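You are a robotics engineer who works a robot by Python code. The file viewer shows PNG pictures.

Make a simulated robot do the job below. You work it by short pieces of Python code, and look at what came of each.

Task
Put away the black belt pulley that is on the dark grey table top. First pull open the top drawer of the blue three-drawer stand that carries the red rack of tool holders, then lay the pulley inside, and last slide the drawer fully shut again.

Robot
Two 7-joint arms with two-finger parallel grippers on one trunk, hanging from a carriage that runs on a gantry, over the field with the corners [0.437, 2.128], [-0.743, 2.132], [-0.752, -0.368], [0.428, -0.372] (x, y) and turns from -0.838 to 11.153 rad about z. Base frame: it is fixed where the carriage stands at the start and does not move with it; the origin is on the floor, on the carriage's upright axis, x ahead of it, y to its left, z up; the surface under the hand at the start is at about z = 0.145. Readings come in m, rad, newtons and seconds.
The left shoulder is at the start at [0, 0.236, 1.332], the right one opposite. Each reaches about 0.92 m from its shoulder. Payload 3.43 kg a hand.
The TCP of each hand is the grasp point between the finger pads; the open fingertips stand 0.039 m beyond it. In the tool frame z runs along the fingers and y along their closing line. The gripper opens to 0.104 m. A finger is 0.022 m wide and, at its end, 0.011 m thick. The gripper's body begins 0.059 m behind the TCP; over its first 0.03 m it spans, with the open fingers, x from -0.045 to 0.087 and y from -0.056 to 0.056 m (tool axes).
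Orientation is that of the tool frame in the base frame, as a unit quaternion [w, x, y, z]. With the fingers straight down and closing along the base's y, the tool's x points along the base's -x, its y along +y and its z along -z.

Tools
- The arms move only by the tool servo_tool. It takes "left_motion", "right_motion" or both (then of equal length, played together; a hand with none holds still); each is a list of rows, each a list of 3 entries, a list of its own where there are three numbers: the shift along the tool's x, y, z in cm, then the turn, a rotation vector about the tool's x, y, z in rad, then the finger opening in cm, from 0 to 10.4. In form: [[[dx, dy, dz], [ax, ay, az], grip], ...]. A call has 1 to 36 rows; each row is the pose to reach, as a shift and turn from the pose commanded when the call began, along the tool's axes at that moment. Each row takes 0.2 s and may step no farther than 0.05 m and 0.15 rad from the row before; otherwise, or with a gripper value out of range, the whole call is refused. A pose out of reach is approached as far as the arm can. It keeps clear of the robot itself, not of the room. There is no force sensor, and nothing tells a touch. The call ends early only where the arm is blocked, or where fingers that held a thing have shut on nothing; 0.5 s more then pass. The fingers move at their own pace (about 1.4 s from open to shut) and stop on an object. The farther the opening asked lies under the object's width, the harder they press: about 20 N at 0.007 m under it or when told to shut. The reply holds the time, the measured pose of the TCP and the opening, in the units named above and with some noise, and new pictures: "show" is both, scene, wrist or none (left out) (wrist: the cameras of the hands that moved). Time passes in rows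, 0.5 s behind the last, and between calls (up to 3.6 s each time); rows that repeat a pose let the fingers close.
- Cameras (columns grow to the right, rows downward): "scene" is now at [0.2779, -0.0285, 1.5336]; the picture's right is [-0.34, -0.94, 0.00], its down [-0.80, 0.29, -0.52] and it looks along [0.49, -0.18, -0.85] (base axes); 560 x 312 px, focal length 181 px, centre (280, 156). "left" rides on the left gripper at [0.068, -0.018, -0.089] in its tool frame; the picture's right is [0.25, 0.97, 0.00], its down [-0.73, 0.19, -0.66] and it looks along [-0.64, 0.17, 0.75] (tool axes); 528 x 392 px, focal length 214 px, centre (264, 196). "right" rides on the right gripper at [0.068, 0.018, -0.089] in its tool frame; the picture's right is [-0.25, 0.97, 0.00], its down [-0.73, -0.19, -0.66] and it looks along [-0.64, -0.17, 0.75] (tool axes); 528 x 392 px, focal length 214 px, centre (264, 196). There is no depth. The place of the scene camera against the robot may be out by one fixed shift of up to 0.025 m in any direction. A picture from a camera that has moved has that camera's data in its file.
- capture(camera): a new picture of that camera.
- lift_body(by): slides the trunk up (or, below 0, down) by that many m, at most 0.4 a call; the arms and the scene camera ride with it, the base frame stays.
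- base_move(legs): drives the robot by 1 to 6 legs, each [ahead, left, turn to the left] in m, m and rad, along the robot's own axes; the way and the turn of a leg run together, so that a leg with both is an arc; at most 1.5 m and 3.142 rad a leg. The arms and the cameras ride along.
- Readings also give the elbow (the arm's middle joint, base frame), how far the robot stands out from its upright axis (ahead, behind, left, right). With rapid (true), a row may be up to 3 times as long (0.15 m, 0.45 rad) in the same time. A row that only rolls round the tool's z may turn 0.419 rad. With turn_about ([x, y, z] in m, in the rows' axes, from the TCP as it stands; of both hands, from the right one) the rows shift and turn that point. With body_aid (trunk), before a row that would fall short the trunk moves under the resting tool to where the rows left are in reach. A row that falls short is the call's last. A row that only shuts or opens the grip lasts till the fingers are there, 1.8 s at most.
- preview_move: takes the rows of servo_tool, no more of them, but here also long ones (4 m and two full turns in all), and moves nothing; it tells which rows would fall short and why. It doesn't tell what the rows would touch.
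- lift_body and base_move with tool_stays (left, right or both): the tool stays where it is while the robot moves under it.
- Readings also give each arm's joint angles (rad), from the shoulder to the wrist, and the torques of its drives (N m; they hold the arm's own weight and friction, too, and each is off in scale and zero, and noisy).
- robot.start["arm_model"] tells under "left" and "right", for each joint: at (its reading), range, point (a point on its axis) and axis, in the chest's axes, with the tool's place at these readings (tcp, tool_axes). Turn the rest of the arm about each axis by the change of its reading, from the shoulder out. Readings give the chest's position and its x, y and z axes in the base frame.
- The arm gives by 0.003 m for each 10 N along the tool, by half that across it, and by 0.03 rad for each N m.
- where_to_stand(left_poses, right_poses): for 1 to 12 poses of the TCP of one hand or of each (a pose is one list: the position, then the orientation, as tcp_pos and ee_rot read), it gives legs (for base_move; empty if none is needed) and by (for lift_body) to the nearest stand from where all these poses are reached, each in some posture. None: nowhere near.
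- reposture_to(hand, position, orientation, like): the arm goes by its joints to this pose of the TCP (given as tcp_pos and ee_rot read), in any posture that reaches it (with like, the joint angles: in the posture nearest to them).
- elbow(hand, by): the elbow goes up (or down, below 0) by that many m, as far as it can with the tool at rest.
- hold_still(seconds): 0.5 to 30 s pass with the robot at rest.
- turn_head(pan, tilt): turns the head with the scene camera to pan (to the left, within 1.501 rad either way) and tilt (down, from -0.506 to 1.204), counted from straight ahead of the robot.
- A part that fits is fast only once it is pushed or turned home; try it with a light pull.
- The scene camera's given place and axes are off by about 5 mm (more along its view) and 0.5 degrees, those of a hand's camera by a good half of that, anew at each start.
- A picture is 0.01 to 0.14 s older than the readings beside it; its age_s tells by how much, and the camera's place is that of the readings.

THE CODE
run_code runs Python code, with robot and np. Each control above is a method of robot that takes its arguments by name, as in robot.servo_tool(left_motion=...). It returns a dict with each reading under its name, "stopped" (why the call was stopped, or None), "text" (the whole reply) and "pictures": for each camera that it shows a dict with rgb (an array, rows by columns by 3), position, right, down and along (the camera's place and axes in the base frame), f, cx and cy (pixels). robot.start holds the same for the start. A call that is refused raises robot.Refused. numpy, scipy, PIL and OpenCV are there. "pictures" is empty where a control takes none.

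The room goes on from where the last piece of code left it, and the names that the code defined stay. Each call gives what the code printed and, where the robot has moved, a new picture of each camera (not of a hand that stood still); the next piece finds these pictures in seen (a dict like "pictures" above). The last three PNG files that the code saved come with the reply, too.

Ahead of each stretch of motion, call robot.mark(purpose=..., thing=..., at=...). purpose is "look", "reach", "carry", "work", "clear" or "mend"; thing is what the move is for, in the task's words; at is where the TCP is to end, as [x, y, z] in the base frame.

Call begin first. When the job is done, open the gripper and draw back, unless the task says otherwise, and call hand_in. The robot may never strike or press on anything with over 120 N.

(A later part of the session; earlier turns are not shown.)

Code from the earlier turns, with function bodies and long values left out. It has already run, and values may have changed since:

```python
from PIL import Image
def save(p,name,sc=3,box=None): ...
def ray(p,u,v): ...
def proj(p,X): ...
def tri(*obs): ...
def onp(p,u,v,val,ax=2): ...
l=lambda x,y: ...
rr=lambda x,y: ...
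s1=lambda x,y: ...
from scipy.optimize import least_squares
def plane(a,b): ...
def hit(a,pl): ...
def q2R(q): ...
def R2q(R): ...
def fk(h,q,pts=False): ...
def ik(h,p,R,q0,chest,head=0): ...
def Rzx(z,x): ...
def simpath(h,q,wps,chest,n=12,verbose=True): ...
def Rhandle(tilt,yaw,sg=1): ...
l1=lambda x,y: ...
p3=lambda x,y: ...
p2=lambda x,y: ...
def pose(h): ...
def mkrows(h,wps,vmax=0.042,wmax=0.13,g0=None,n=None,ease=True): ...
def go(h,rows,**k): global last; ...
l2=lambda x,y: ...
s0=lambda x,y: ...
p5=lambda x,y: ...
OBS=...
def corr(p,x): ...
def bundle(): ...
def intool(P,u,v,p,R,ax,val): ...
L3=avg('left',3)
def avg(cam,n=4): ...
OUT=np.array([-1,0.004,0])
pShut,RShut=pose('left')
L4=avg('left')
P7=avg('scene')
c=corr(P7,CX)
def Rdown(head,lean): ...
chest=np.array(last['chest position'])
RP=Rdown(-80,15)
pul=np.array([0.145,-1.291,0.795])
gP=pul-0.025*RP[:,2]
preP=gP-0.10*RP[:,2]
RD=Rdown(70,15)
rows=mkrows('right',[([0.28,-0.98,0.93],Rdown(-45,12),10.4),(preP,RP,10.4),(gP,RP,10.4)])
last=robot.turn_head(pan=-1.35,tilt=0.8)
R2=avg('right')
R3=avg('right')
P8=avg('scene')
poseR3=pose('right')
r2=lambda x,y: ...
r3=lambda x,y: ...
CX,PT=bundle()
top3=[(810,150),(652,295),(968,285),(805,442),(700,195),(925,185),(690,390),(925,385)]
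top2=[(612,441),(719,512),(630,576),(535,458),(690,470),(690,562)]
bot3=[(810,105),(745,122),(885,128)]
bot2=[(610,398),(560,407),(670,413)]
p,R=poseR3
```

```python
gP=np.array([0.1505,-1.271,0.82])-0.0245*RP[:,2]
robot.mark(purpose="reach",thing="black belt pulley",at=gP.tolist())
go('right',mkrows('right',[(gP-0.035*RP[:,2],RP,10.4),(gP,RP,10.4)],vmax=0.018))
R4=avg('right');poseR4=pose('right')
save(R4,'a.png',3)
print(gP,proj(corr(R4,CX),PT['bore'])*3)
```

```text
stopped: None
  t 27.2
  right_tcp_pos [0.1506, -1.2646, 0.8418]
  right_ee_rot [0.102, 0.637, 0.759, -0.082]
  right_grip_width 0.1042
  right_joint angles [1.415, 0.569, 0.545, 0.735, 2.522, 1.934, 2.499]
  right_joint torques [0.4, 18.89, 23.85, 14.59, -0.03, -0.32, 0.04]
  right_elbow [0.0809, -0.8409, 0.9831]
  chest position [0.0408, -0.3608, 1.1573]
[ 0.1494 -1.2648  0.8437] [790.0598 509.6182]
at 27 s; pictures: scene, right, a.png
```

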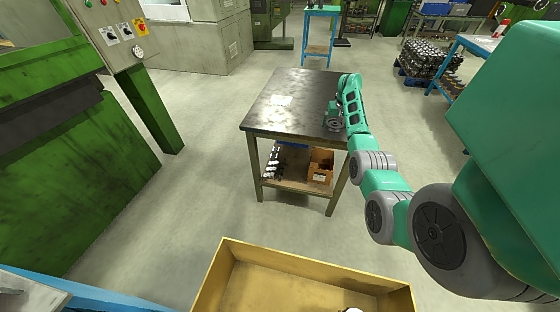

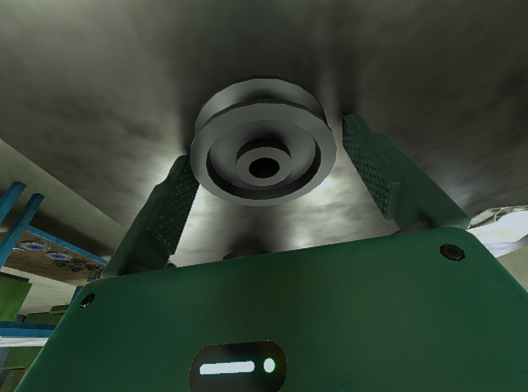

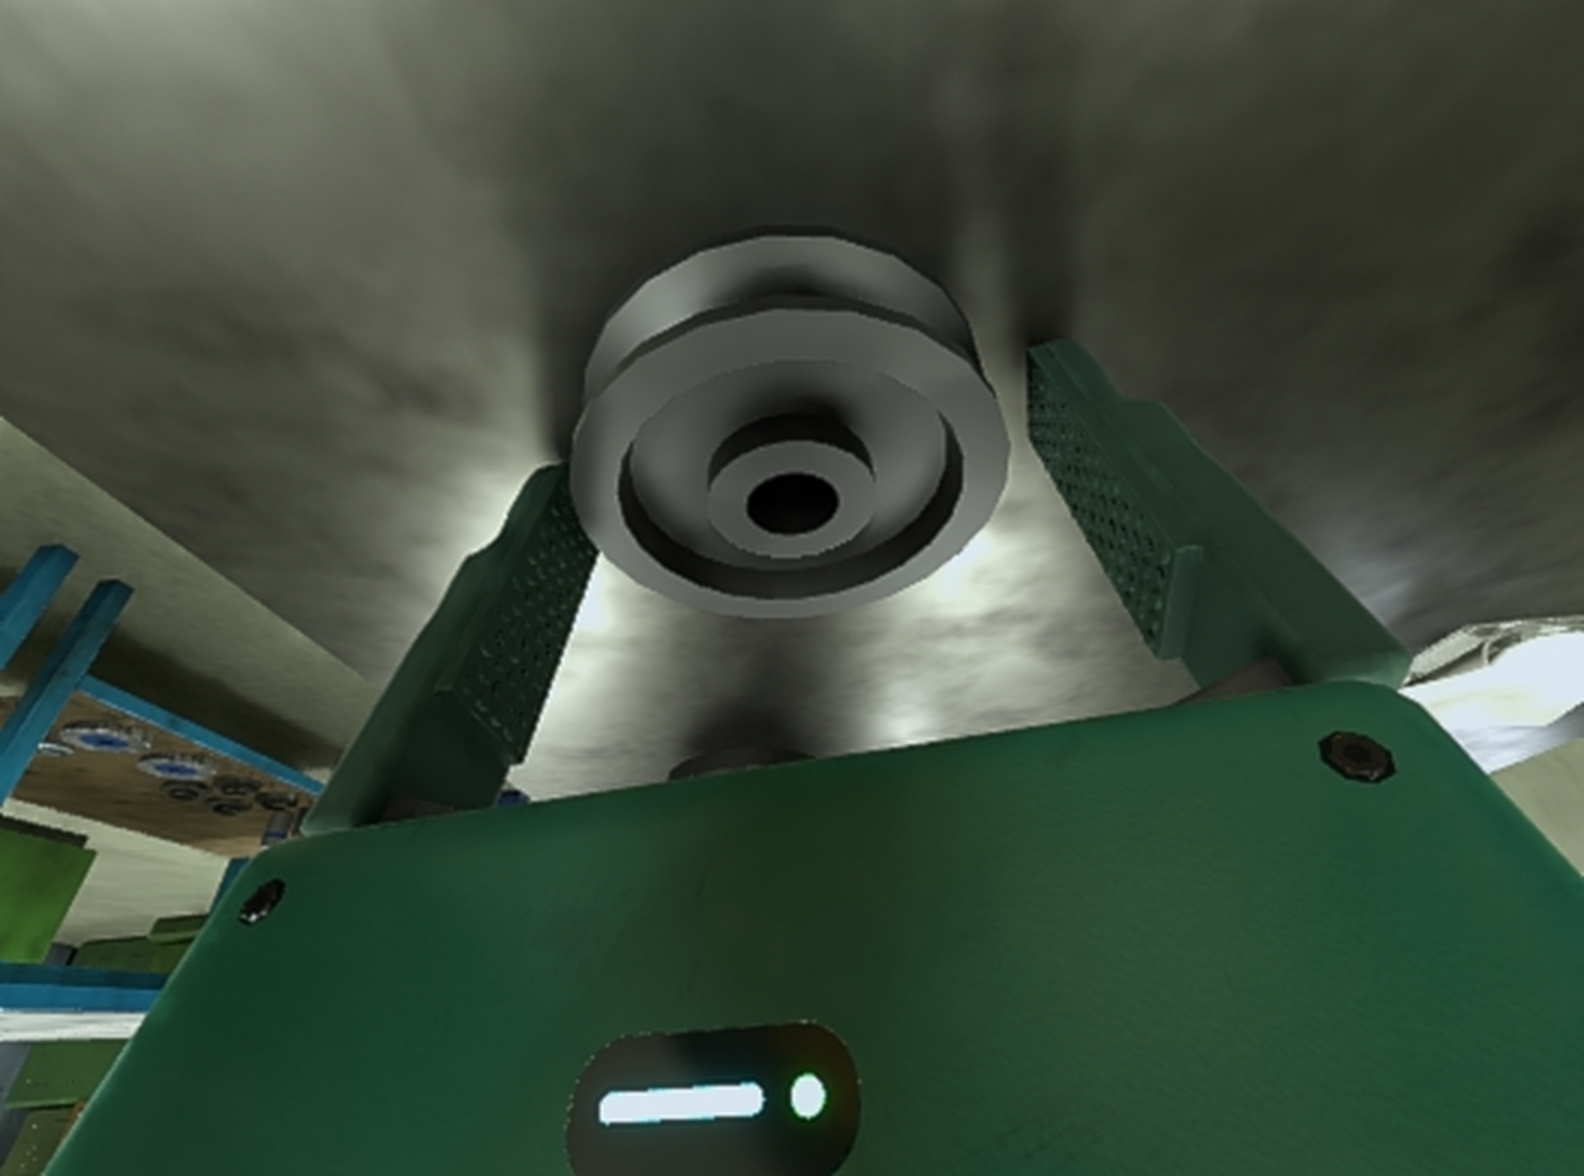

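```python
X,e=tri((corr(R2,CX),619/3,516/3),(corr(R3,CX),809/3,324/3),(corr(R4,CX),792/3,504/3))
print('bore',X,e,'in tool',poseR4[1].T@(X-poseR4[0]))
go('right',[[[0,0,0],[0,0,0],0.0]])
poseG=pose('right');R5=avg('right',2)
if 0.078<last['right_grip_width']<0.095:
    up=np.array([0.175,-1.215,0.915])
    robot.mark(purpose="carry",thing="black belt pulley",at=up.tolist())
    go('right',mkrows('right',[(poseG[0]+[0,0.002,0.03],poseG[1],0),(up,Rdown(-74,15),0)],vmax=0.022,g0=0))
R6=avg('right',2)
save(R5,'a.png',2);save(R6,'b.png',2)
```

```text
bore [ 0.1499 -1.27    0.8247] [array([ 0. , -0.6]), array([ 0.3, -0. ]), array([-0.3,  1.4])] in tool [-0.0006 -0.0017  0.0178]
stopped: None
  t 28.6
  right_tcp_pos [0.1505, -1.2645, 0.8419]
  right_ee_rot [0.102, 0.637, 0.759, -0.082]
  right_grip_width 0.0897
  right_joint angles [1.414, 0.565, 0.546, 0.737, 2.522, 1.934, 2.499]
  right_joint torques [-1.01, 18.56, 23.53, 14.46, 0.14, -0.2, 0.04]
  right_elbow [0.0825, -0.8414, 0.9813]
  chest position [0.0407, -0.3608, 1.1573]
stopped: None
  t 30.4
  right_tcp_pos [0.1732, -1.2162, 0.9153]
  right_ee_rot [0.104, 0.597, 0.791, -0.079]
  right_grip_width 0.0897
  right_joint angles [1.368, 0.379, 0.824, 0.84, 2.363, 2.231, 2.279]
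  right_joint torques [0.48, 21.08, 26.97, 16.39, -0.09, -0.35, -0.03]
  right_elbow [0.0889, -0.8163, 0.9855]
  chest position [0.0408, -0.3605, 1.1579]
at 30 s; pictures: scene, right, a.png, b.png
```

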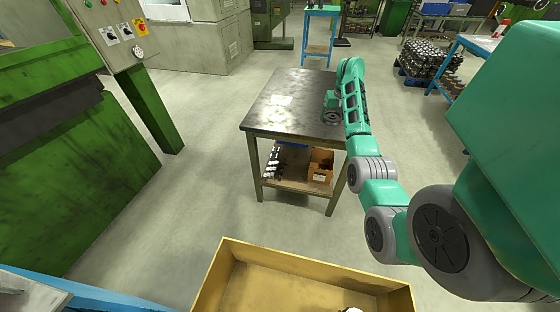

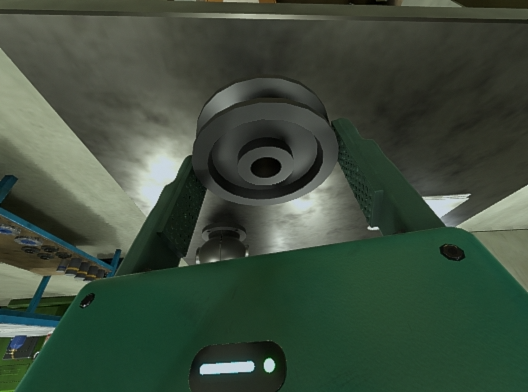

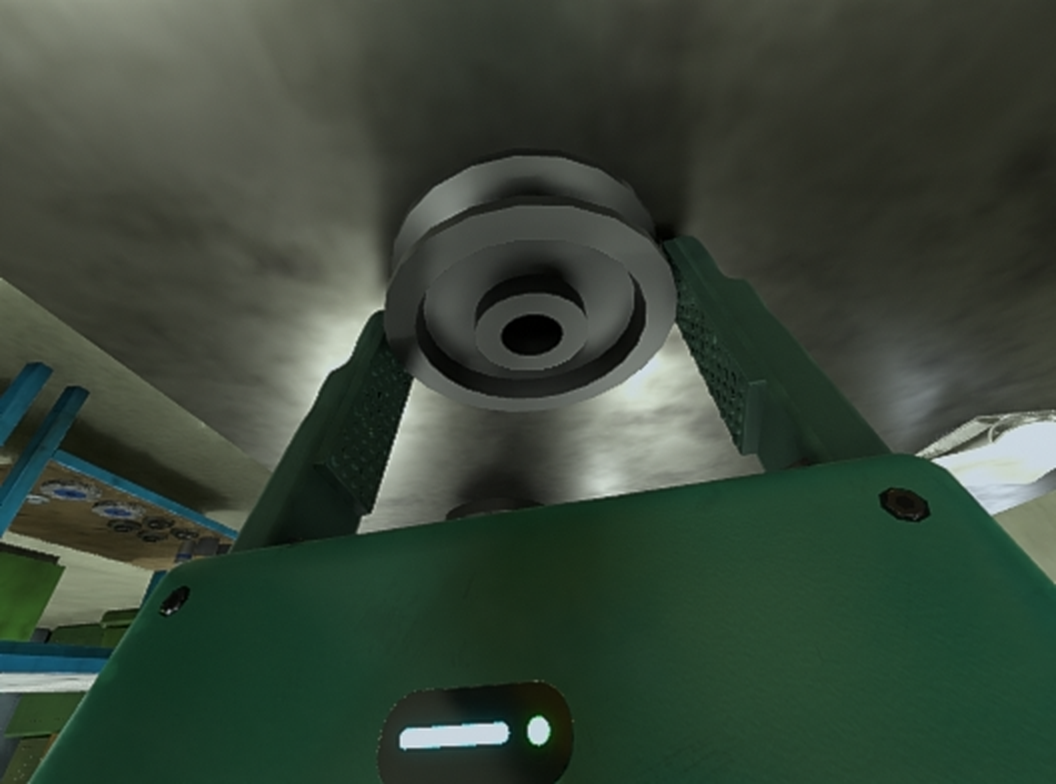

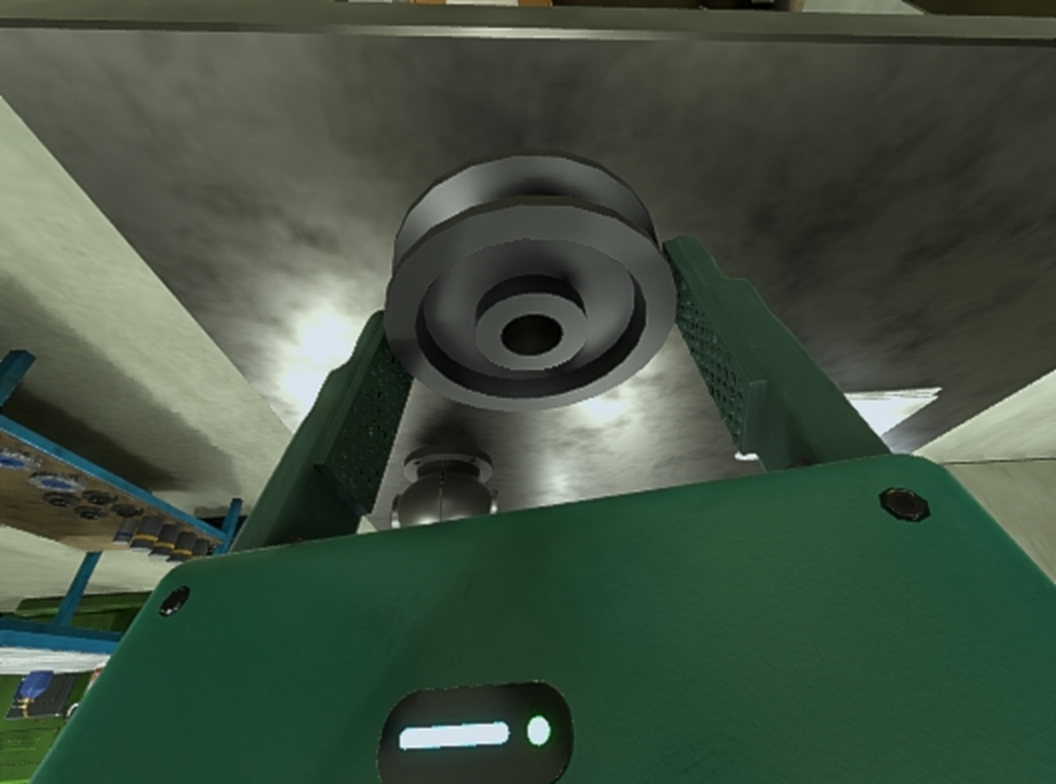

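```python
RD=Rdown(75,15)
hov=np.array([0.602,-0.215,0.905])
rows=mkrows('right',[([0.46,-0.87,0.945],Rdown(-15,15),0),([0.585,-0.40,0.94],Rdown(58,15),0),(hov,RD,0)],g0=0)
pv=robot.preview_move(right_motion=rows)['text'];print(len(rows),pv)
if 'every row' in pv:
    robot.mark(purpose="carry",thing="black belt pulley",at=hov.tolist())
    last=robot.turn_head(pan=0.3,tilt=1.0)
    go('right',rows)
    R7=avg('right');P9=avg('scene')
    print(last['left_tcp_pos'])
    save(R7,'a.png',3);save(P9,'b.png',3)
```

```text
29 every row is in reach
stopped: None
  t 38.9
  right_tcp_pos [0.5997, -0.2106, 0.9051]
  right_ee_rot [0.103, -0.604, 0.786, 0.082]
  right_grip_width 0.0892
  right_joint angles [-0.545, 0.686, 0.658, 0.536, 2.616, 2.086, 1.709]
  right_joint torques [0.49, 23.96, 27.74, 17.21, 0.25, -0.06, -0.03]
  right_elbow [0.2691, -0.4566, 1.0327]
  chest position [0.0402, -0.3613, 1.1591]
[0.434, -0.0724, 0.8016]
at 39 s; pictures: scene, right, a.png, b.png
```

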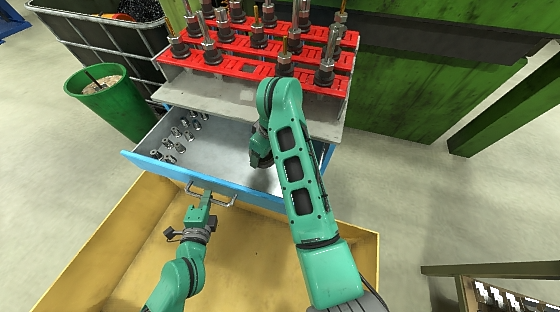

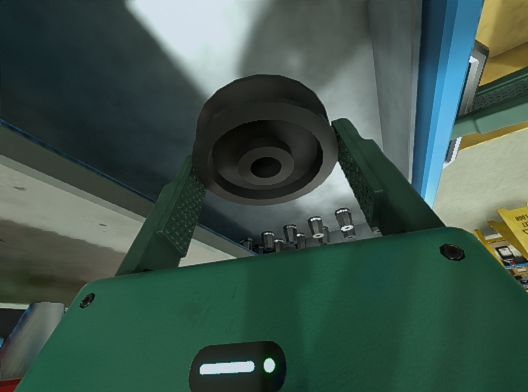

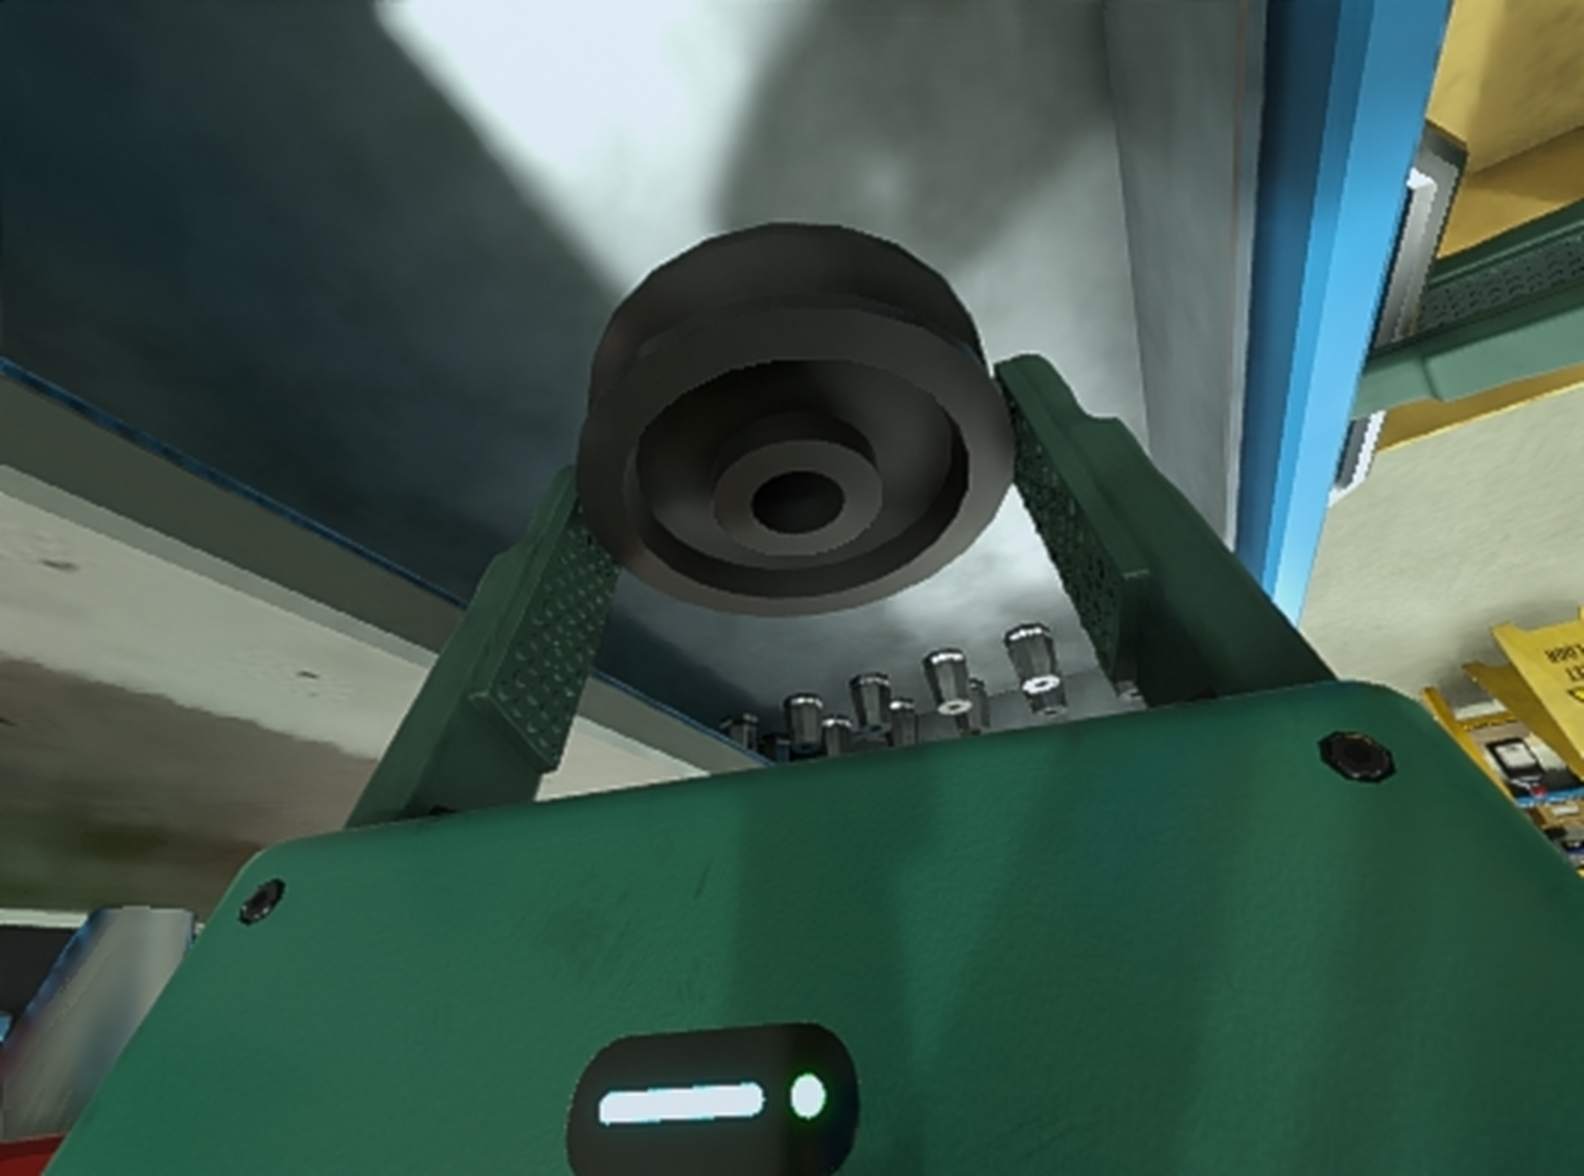

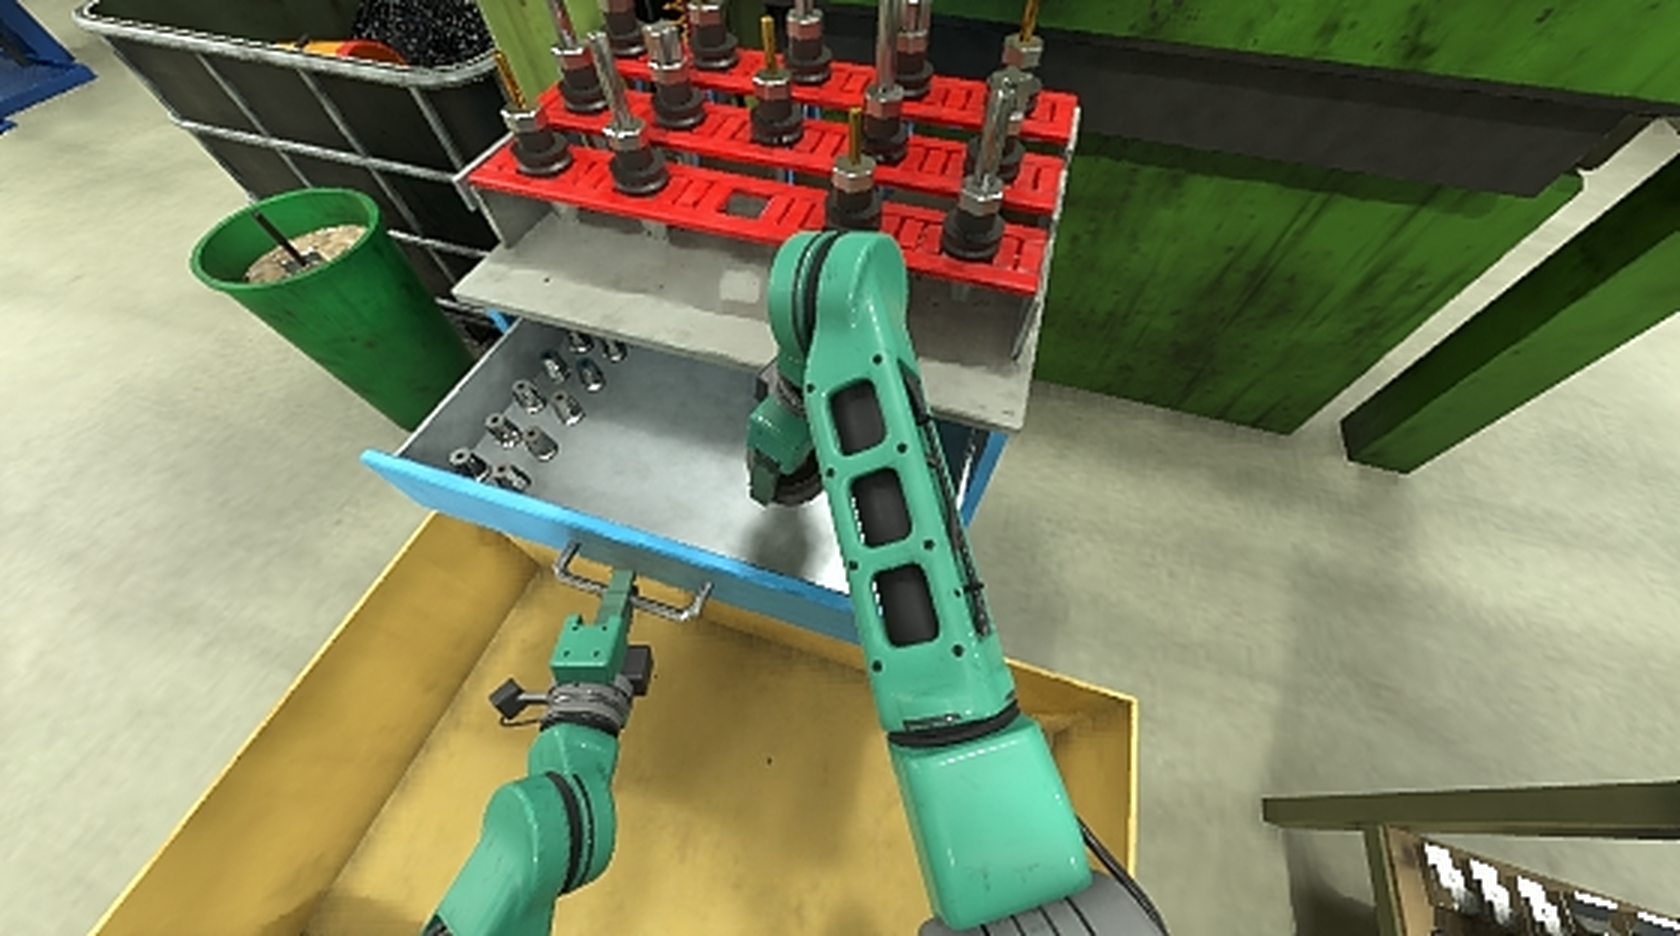

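```python
for use in (CX,CX*np.r_[np.zeros(12),np.ones(9)]):
    c7=corr(R7,use);c9=corr(P9,use)
    print('wall foot',onp(c7,1090/3,673/3,0.23,1),onp(c7,930/3,718/3,0.23,1))
    pl=plane((c7,1090/3,673/3),(c7,930/3,718/3));cc=corr(P7,use)
    print(' with scene',hit((cc,157.5,148.7),pl),hit((cc,170.8,134.7),pl))
    print('collet tops',tri((c7,1040/3,686/3),(c9,534/3,430/3)),tri((c7,953/3,707/3),(c9,562/3,396/3)))
    for z in (0.755,0.765): print('front wall foot',onp(c7,1105/3,30/3,z),onp(c7,1147/3,440/3,z))
    print('front wall top',onp(c7,1238/3,30/3,0.84),onp(c7,1228/3,500/3,0.84),onp(c7,1266/3,30/3,0.84))
    print('front top',onp(c7,1337/3,30/3,0.852),onp(c7,1447/3,30/3,0.852))
    print('top edge',onp(c7,0,463/3,0.89),onp(c7,430/3,655/3,0.89))
save(R7,'a.png',10,(290,195,390,255))
```

```text
wall foot [0.5621 0.23   0.7597] [0.6972 0.23   0.762 ]
 with scene [0.5743 0.2377 0.7568] [0.6474 0.2235 0.7638]
collet tops (array([0.5958, 0.1386, 0.7984]), [array([-0.7,  0.9]), array([-0. ,  0.6])]) (array([0.6563, 0.1379, 0.7967]), [array([-0.6,  0.6]), array([-0.1,  0.4])])
front wall foot [ 0.4981 -0.195   0.755 ] [ 0.5001 -0.018   0.755 ]
front wall foot [ 0.5008 -0.1996  0.765 ] [ 0.5027 -0.0306  0.765 ]
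front wall top [ 0.5009 -0.2223  0.84  ] [ 0.5004 -0.0793  0.84  ] [ 0.4966 -0.2197  0.84  ]
front top [ 0.4919 -0.2206  0.852 ] [ 0.476  -0.2113  0.852 ]
top edge [ 0.7043 -0.2916  0.89  ] [ 0.7067 -0.2114  0.89  ]
wall foot [0.5606 0.23   0.757 ] [0.6947 0.23   0.7593]
 with scene [0.5763 0.2423 0.7522] [0.6498 0.2278 0.7594]
collet tops (array([0.5955, 0.1395, 0.7964]), [array([-1.1,  1.4]), array([-0.1,  0.9])]) (array([0.6558, 0.1388, 0.7948]), [array([-1. ,  1.1]), array([-0.1,  0.8])])
front wall foot [ 0.4993 -0.1935  0.755 ] [ 0.5006 -0.0193  0.755 ]
front wall foot [ 0.502  -0.1981  0.765 ] [ 0.5033 -0.0318  0.765 ]
front wall top [ 0.5027 -0.2207  0.84  ] [ 0.5018 -0.081   0.84  ] [ 0.4985 -0.2182  0.84  ]
front top [ 0.494  -0.2192  0.852 ] [ 0.4784 -0.2102  0.852 ]
top edge [ 0.701  -0.2876  0.89  ] [ 0.7025 -0.2101  0.89  ]
at 39 s; pictures: a.png
```

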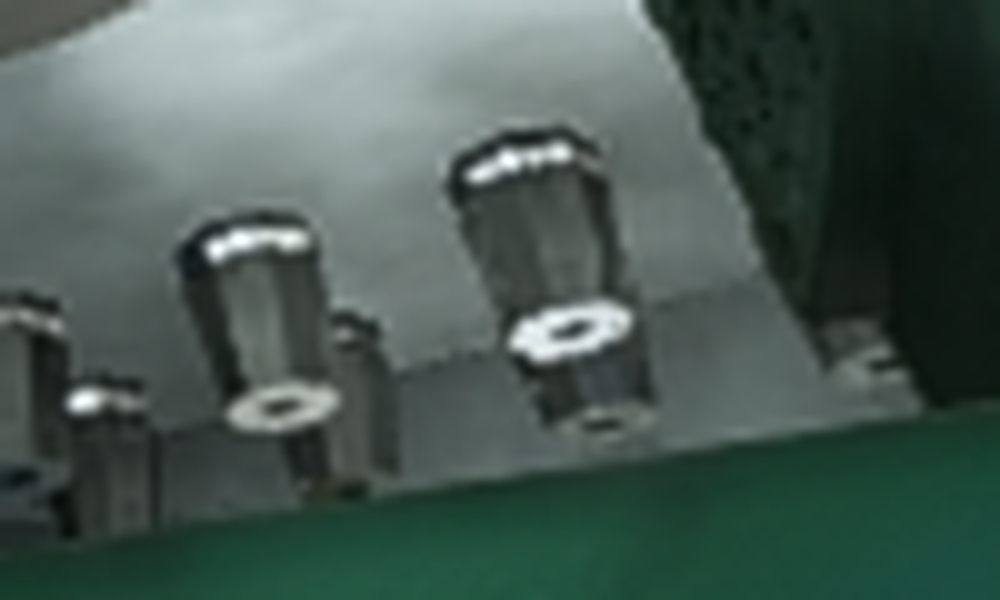

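```python
put=np.array([0.604,-0.207,0.801])
rows=mkrows('right',[(put,RD,0)],vmax=0.017,g0=0)
pv=robot.preview_move(right_motion=rows)['text'];print(len(rows),pv)
if 'every row' in pv:
    robot.mark(purpose="carry",thing="black belt pulley",at=put.tolist())
    go('right',rows)
    R8=avg('right');P10=avg('scene')
    save(R8,'a.png',3);save(P10,'b.png',6,(170,90,350,230))
```

```text
8 every row is in reach
stopped: None
  t 41.8
  right_tcp_pos [0.6042, -0.2094, 0.8002]
  right_ee_rot [0.104, -0.605, 0.786, 0.079]
  right_grip_width 0.0892
  right_joint angles [-0.545, 0.684, 0.463, 0.539, 2.756, 1.805, 1.817]
  right_joint torques [0.09, 23.95, 28.05, 17.38, 0.47, -0.27, 0.02]
  right_elbow [0.2704, -0.4586, 1.0024]
  chest position [0.04, -0.3613, 1.159]
at 42 s; pictures: scene, right, a.png, b.png
```

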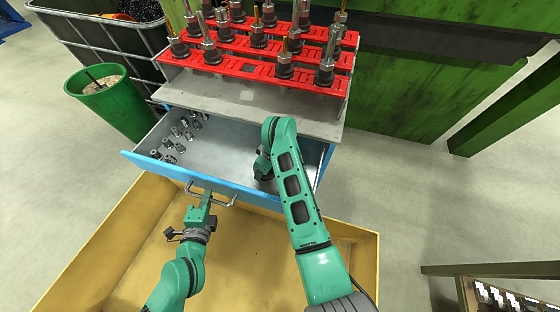

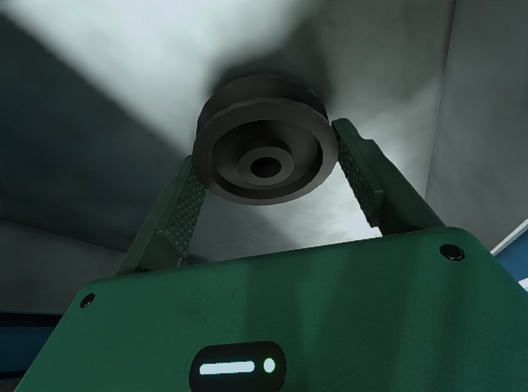

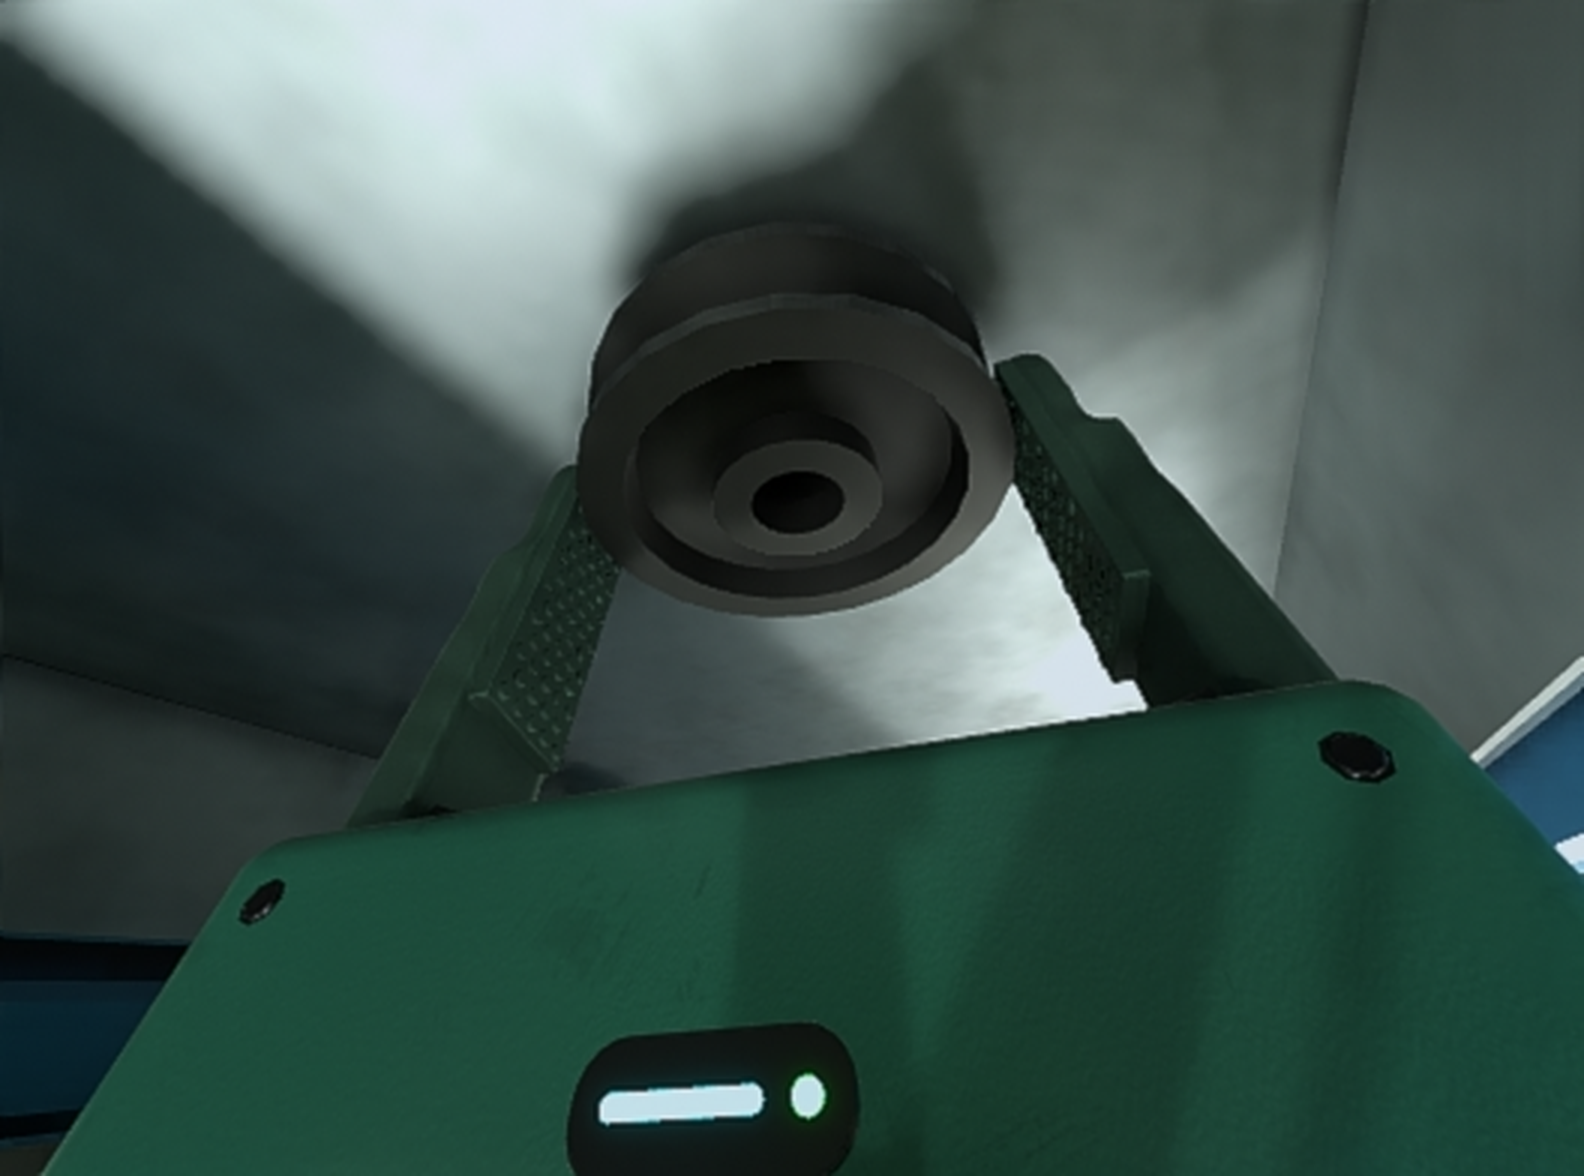

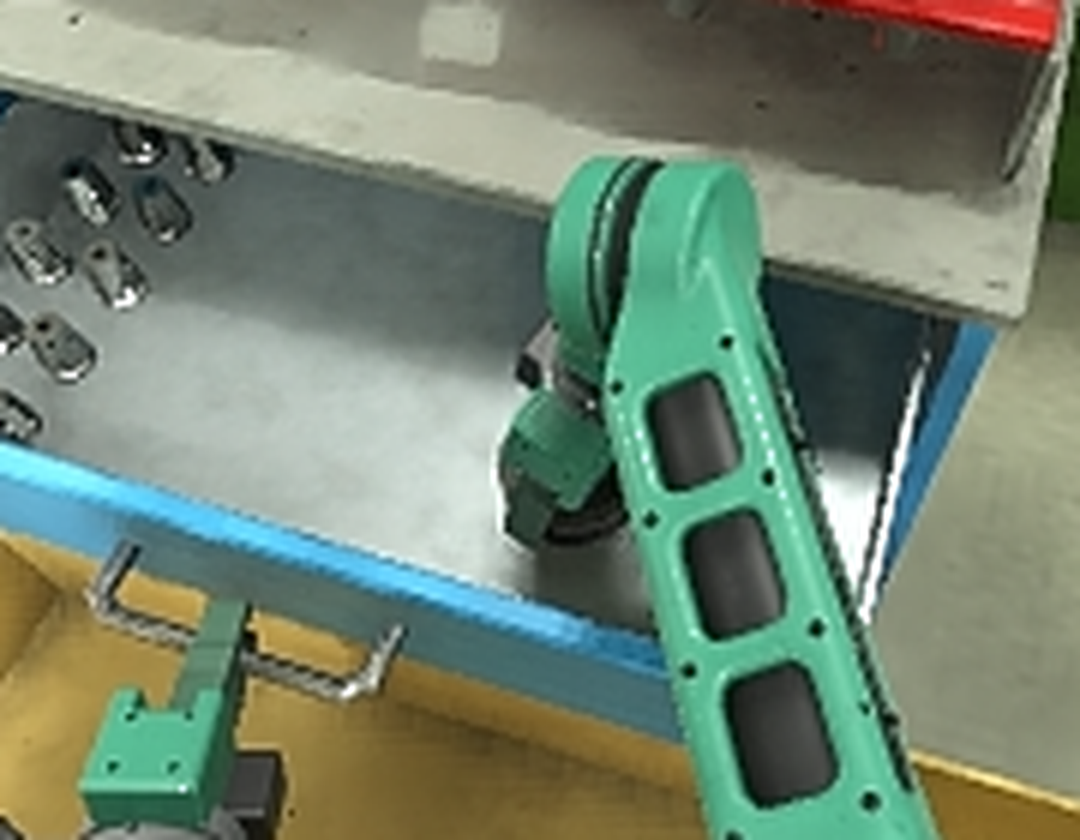

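```python
for use in (CX,CX*0):
    c7=corr(R7,use);c8=corr(R8,use)
    pl=plane((c8,1365/3,10/3),(c8,1277/3,590/3))
    print(hit((c7,1105/3,30/3),pl),hit((c7,1147/3,440/3),pl))
    c5=corr(R5,use)
    for nm,c_,top,bot,zt in (('held',c8,[(1014,450),(780,616),(579,470),(800,307),(650,583),(960,550),(920,325),(660,343)],[(790,221),(700,240),(890,243)],0.8002),):
        def f(x):
            return [np.linalg.norm(onp(c_,u/3,v/3,z)[:2]-x[:2])-0.045 for pts,z in ((top,x[2]),(bot,x[3])) for u,v in pts]
        res=least_squares(f,[0.6,-0.2,0.78,0.755]);print(nm,res.x,np.abs(res.fun).max())
```

```text
[ 0.498  -0.195   0.7549] [ 0.5016 -0.0253  0.7608]
held [ 0.6066 -0.2013  0.7791  0.753 ] 0.0008177548035360679
[ 0.4984 -0.192   0.7517] [ 0.5011 -0.0218  0.7571]
held [ 0.6074 -0.1976  0.7762  0.75  ] 0.0007189774860956177
at 42 s; pictures: none, as the robot has not moved
```

```python
p,R=pose('right')
robot.mark(purpose="carry",thing="black belt pulley",at=(p-[0,0,0.004]).tolist())
go('right',[[(R.T@np.array([0,0,-d])).tolist(),[0,0,0],0.0] for d in (0.2,0.4)])
```

```text
stopped: None
  t 42.5
  right_tcp_pos [0.6058, -0.2075, 0.7991]
  right_ee_rot [0.103, -0.605, 0.786, 0.08]
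  right_grip_width 0.0892
  right_joint angles [-0.543, 0.698, 0.45, 0.531, 2.761, 1.798, 1.819]
  right_joint torques [0.37, 21.75, 24.87, 15.25, 0.36, -0.2, -0.05]
  right_elbow [0.269, -0.4591, 1.0035]
  chest position [0.0402, -0.3613, 1.1591]
at 42 s; pictures: scene
```

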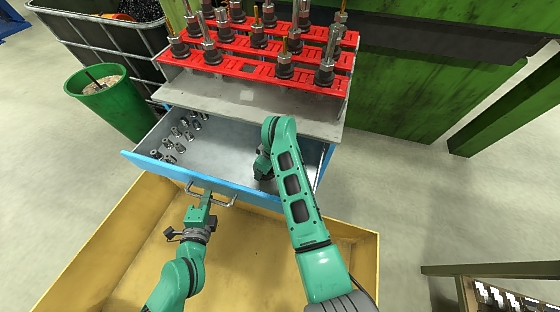

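```python
p,R=pose('right')
park=np.array([0.53,-0.47,0.96])
robot.mark(purpose="clear",thing="black belt pulley",at=park.tolist())
rows=[[[0,0,0],[0,0,0],10.4]]+mkrows('right',[(p+[0,0,0.05],R,10.4),(p+[-0.002,-0.015,0.125],R,10.4),(park,Rdown(35,15),10.4)],g0=10.4,vmax=0.038)
pv=robot.preview_move(right_motion=rows)['text'];print(len(rows),pv)
if 'every row' in pv: go('right',rows)
P11=avg('scene');save(P11,'a.png',6,(110,90,350,230))
L6=avg('left');save(L6,'b.png',2)
print(last['left_tcp_pos'],last['left_grip_width'],last['left_joint torques'],pShut)
```

```text
14 every row is in reach
stopped: None
  t 46.9
  right_tcp_pos [0.5289, -0.4719, 0.9599]
  right_ee_rot [0.125, -0.295, 0.946, 0.037]
  right_grip_width 0.1041
  right_joint angles [-0.209, -0.192, 1.326, 1.098, 2.154, 2.634, 1.71]
  right_joint torques [0.81, 11.45, 21.37, 12.81, 0.06, -0.16, 0.0]
  right_elbow [0.171, -0.5675, 0.9634]
  chest position [0.0409, -0.3609, 1.1587]
[0.4348, -0.0721, 0.8014] 0.0141 [0.12, -0.87, 7.82, 10.69, -0.45, -0.17, 0.05] [ 0.6648 -0.0735  0.7999]
at 47 s; pictures: scene, right, a.png, b.png
```

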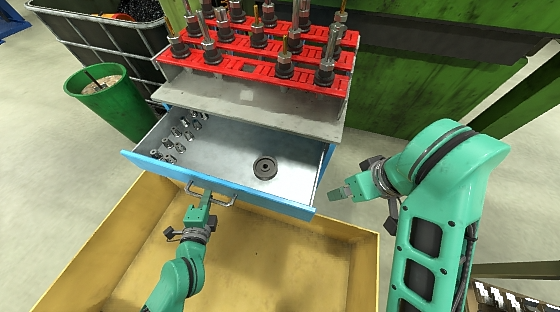

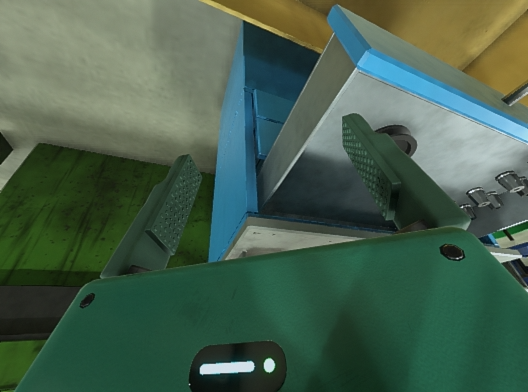

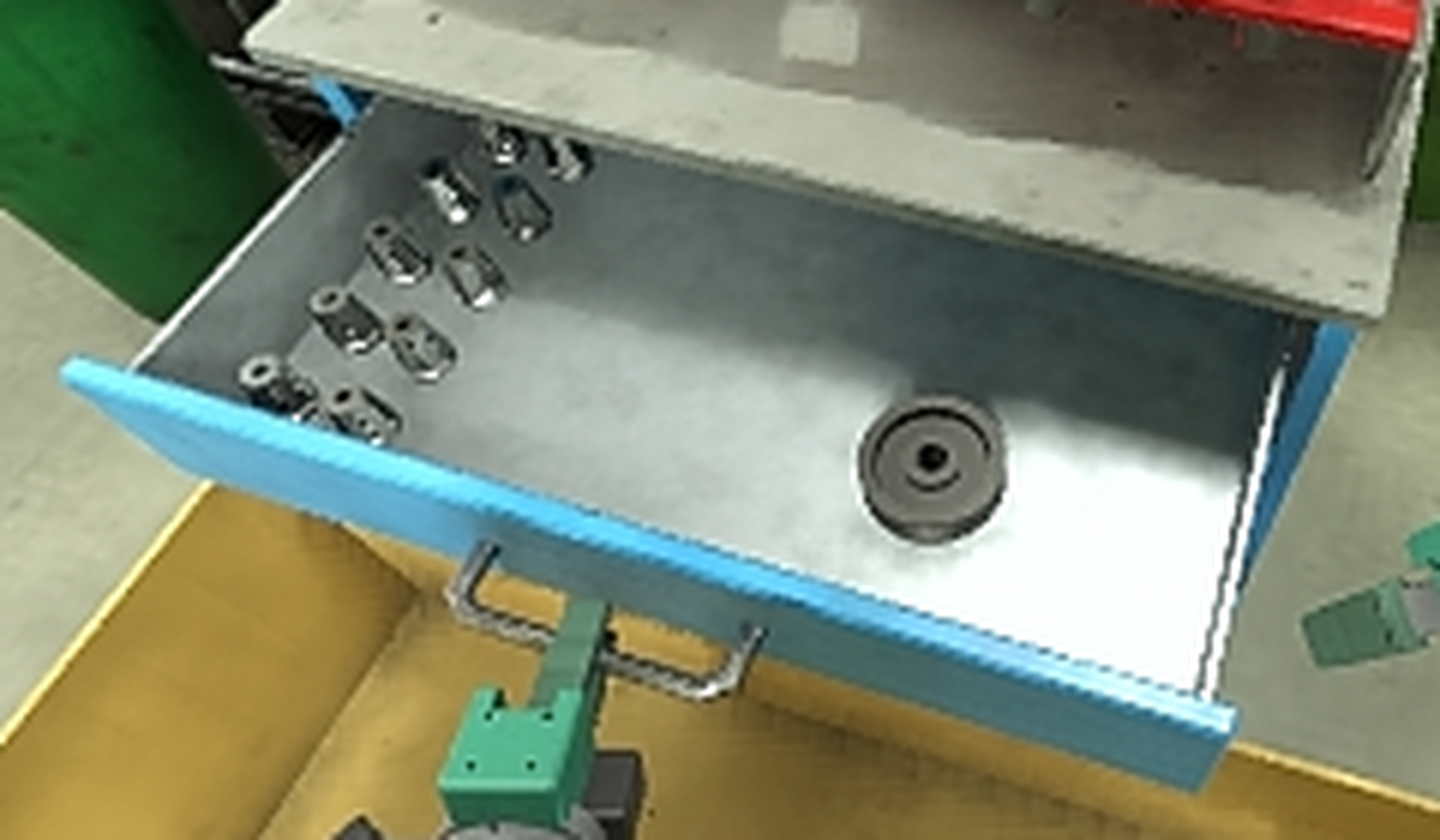

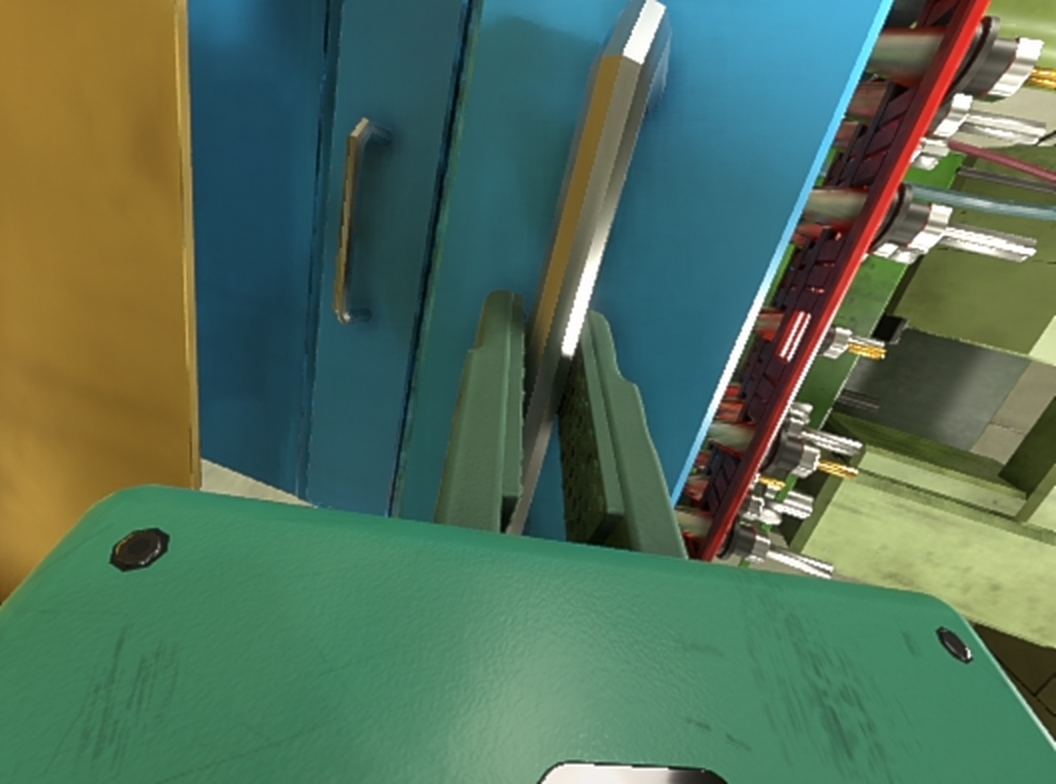

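```python
p,R=pose('left')
D=-OUT*0.2335
robot.mark(purpose="work",thing="top drawer of the blue three-drawer stand",at=(p+D).tolist())
w=np.array([1,2,2.4,2.4,2.4,2.4,2.4,2.4,2.1,1.6,1.1,0.7,0.45]);fr=np.cumsum(w)/w.sum()
go('left',[[(R.T@D*100*f_).tolist(),[0,0,0],0.0] for f_ in fr])
L7=avg('left');P12=avg('scene');R9=avg('right')
Image.fromarray(np.hstack([L4['rgb'],L7['rgb']]).astype(np.uint8)).resize((1584,588),Image.LANCZOS).save('a.png')
save(R9,'b.png',6,(200,60,400,260))
```

```text
stopped: None
  t 49.8
  left_tcp_pos [0.6654, -0.0739, 0.801]
  left_ee_rot [0.298, 0.501, 0.64, 0.5]
  left_grip_width 0.0141
  left_joint angles [-0.052, -0.134, 0.421, 1.429, 2.238, 0.728, 2.014]
  left_joint torques [0.46, 13.05, 14.99, 10.91, -0.41, -0.59, 0.21]
  left_elbow [0.0978, -0.1268, 0.854]
  chest position [0.0382, -0.3607, 1.1587]
at 50 s; pictures: scene, left, a.png, b.png
```

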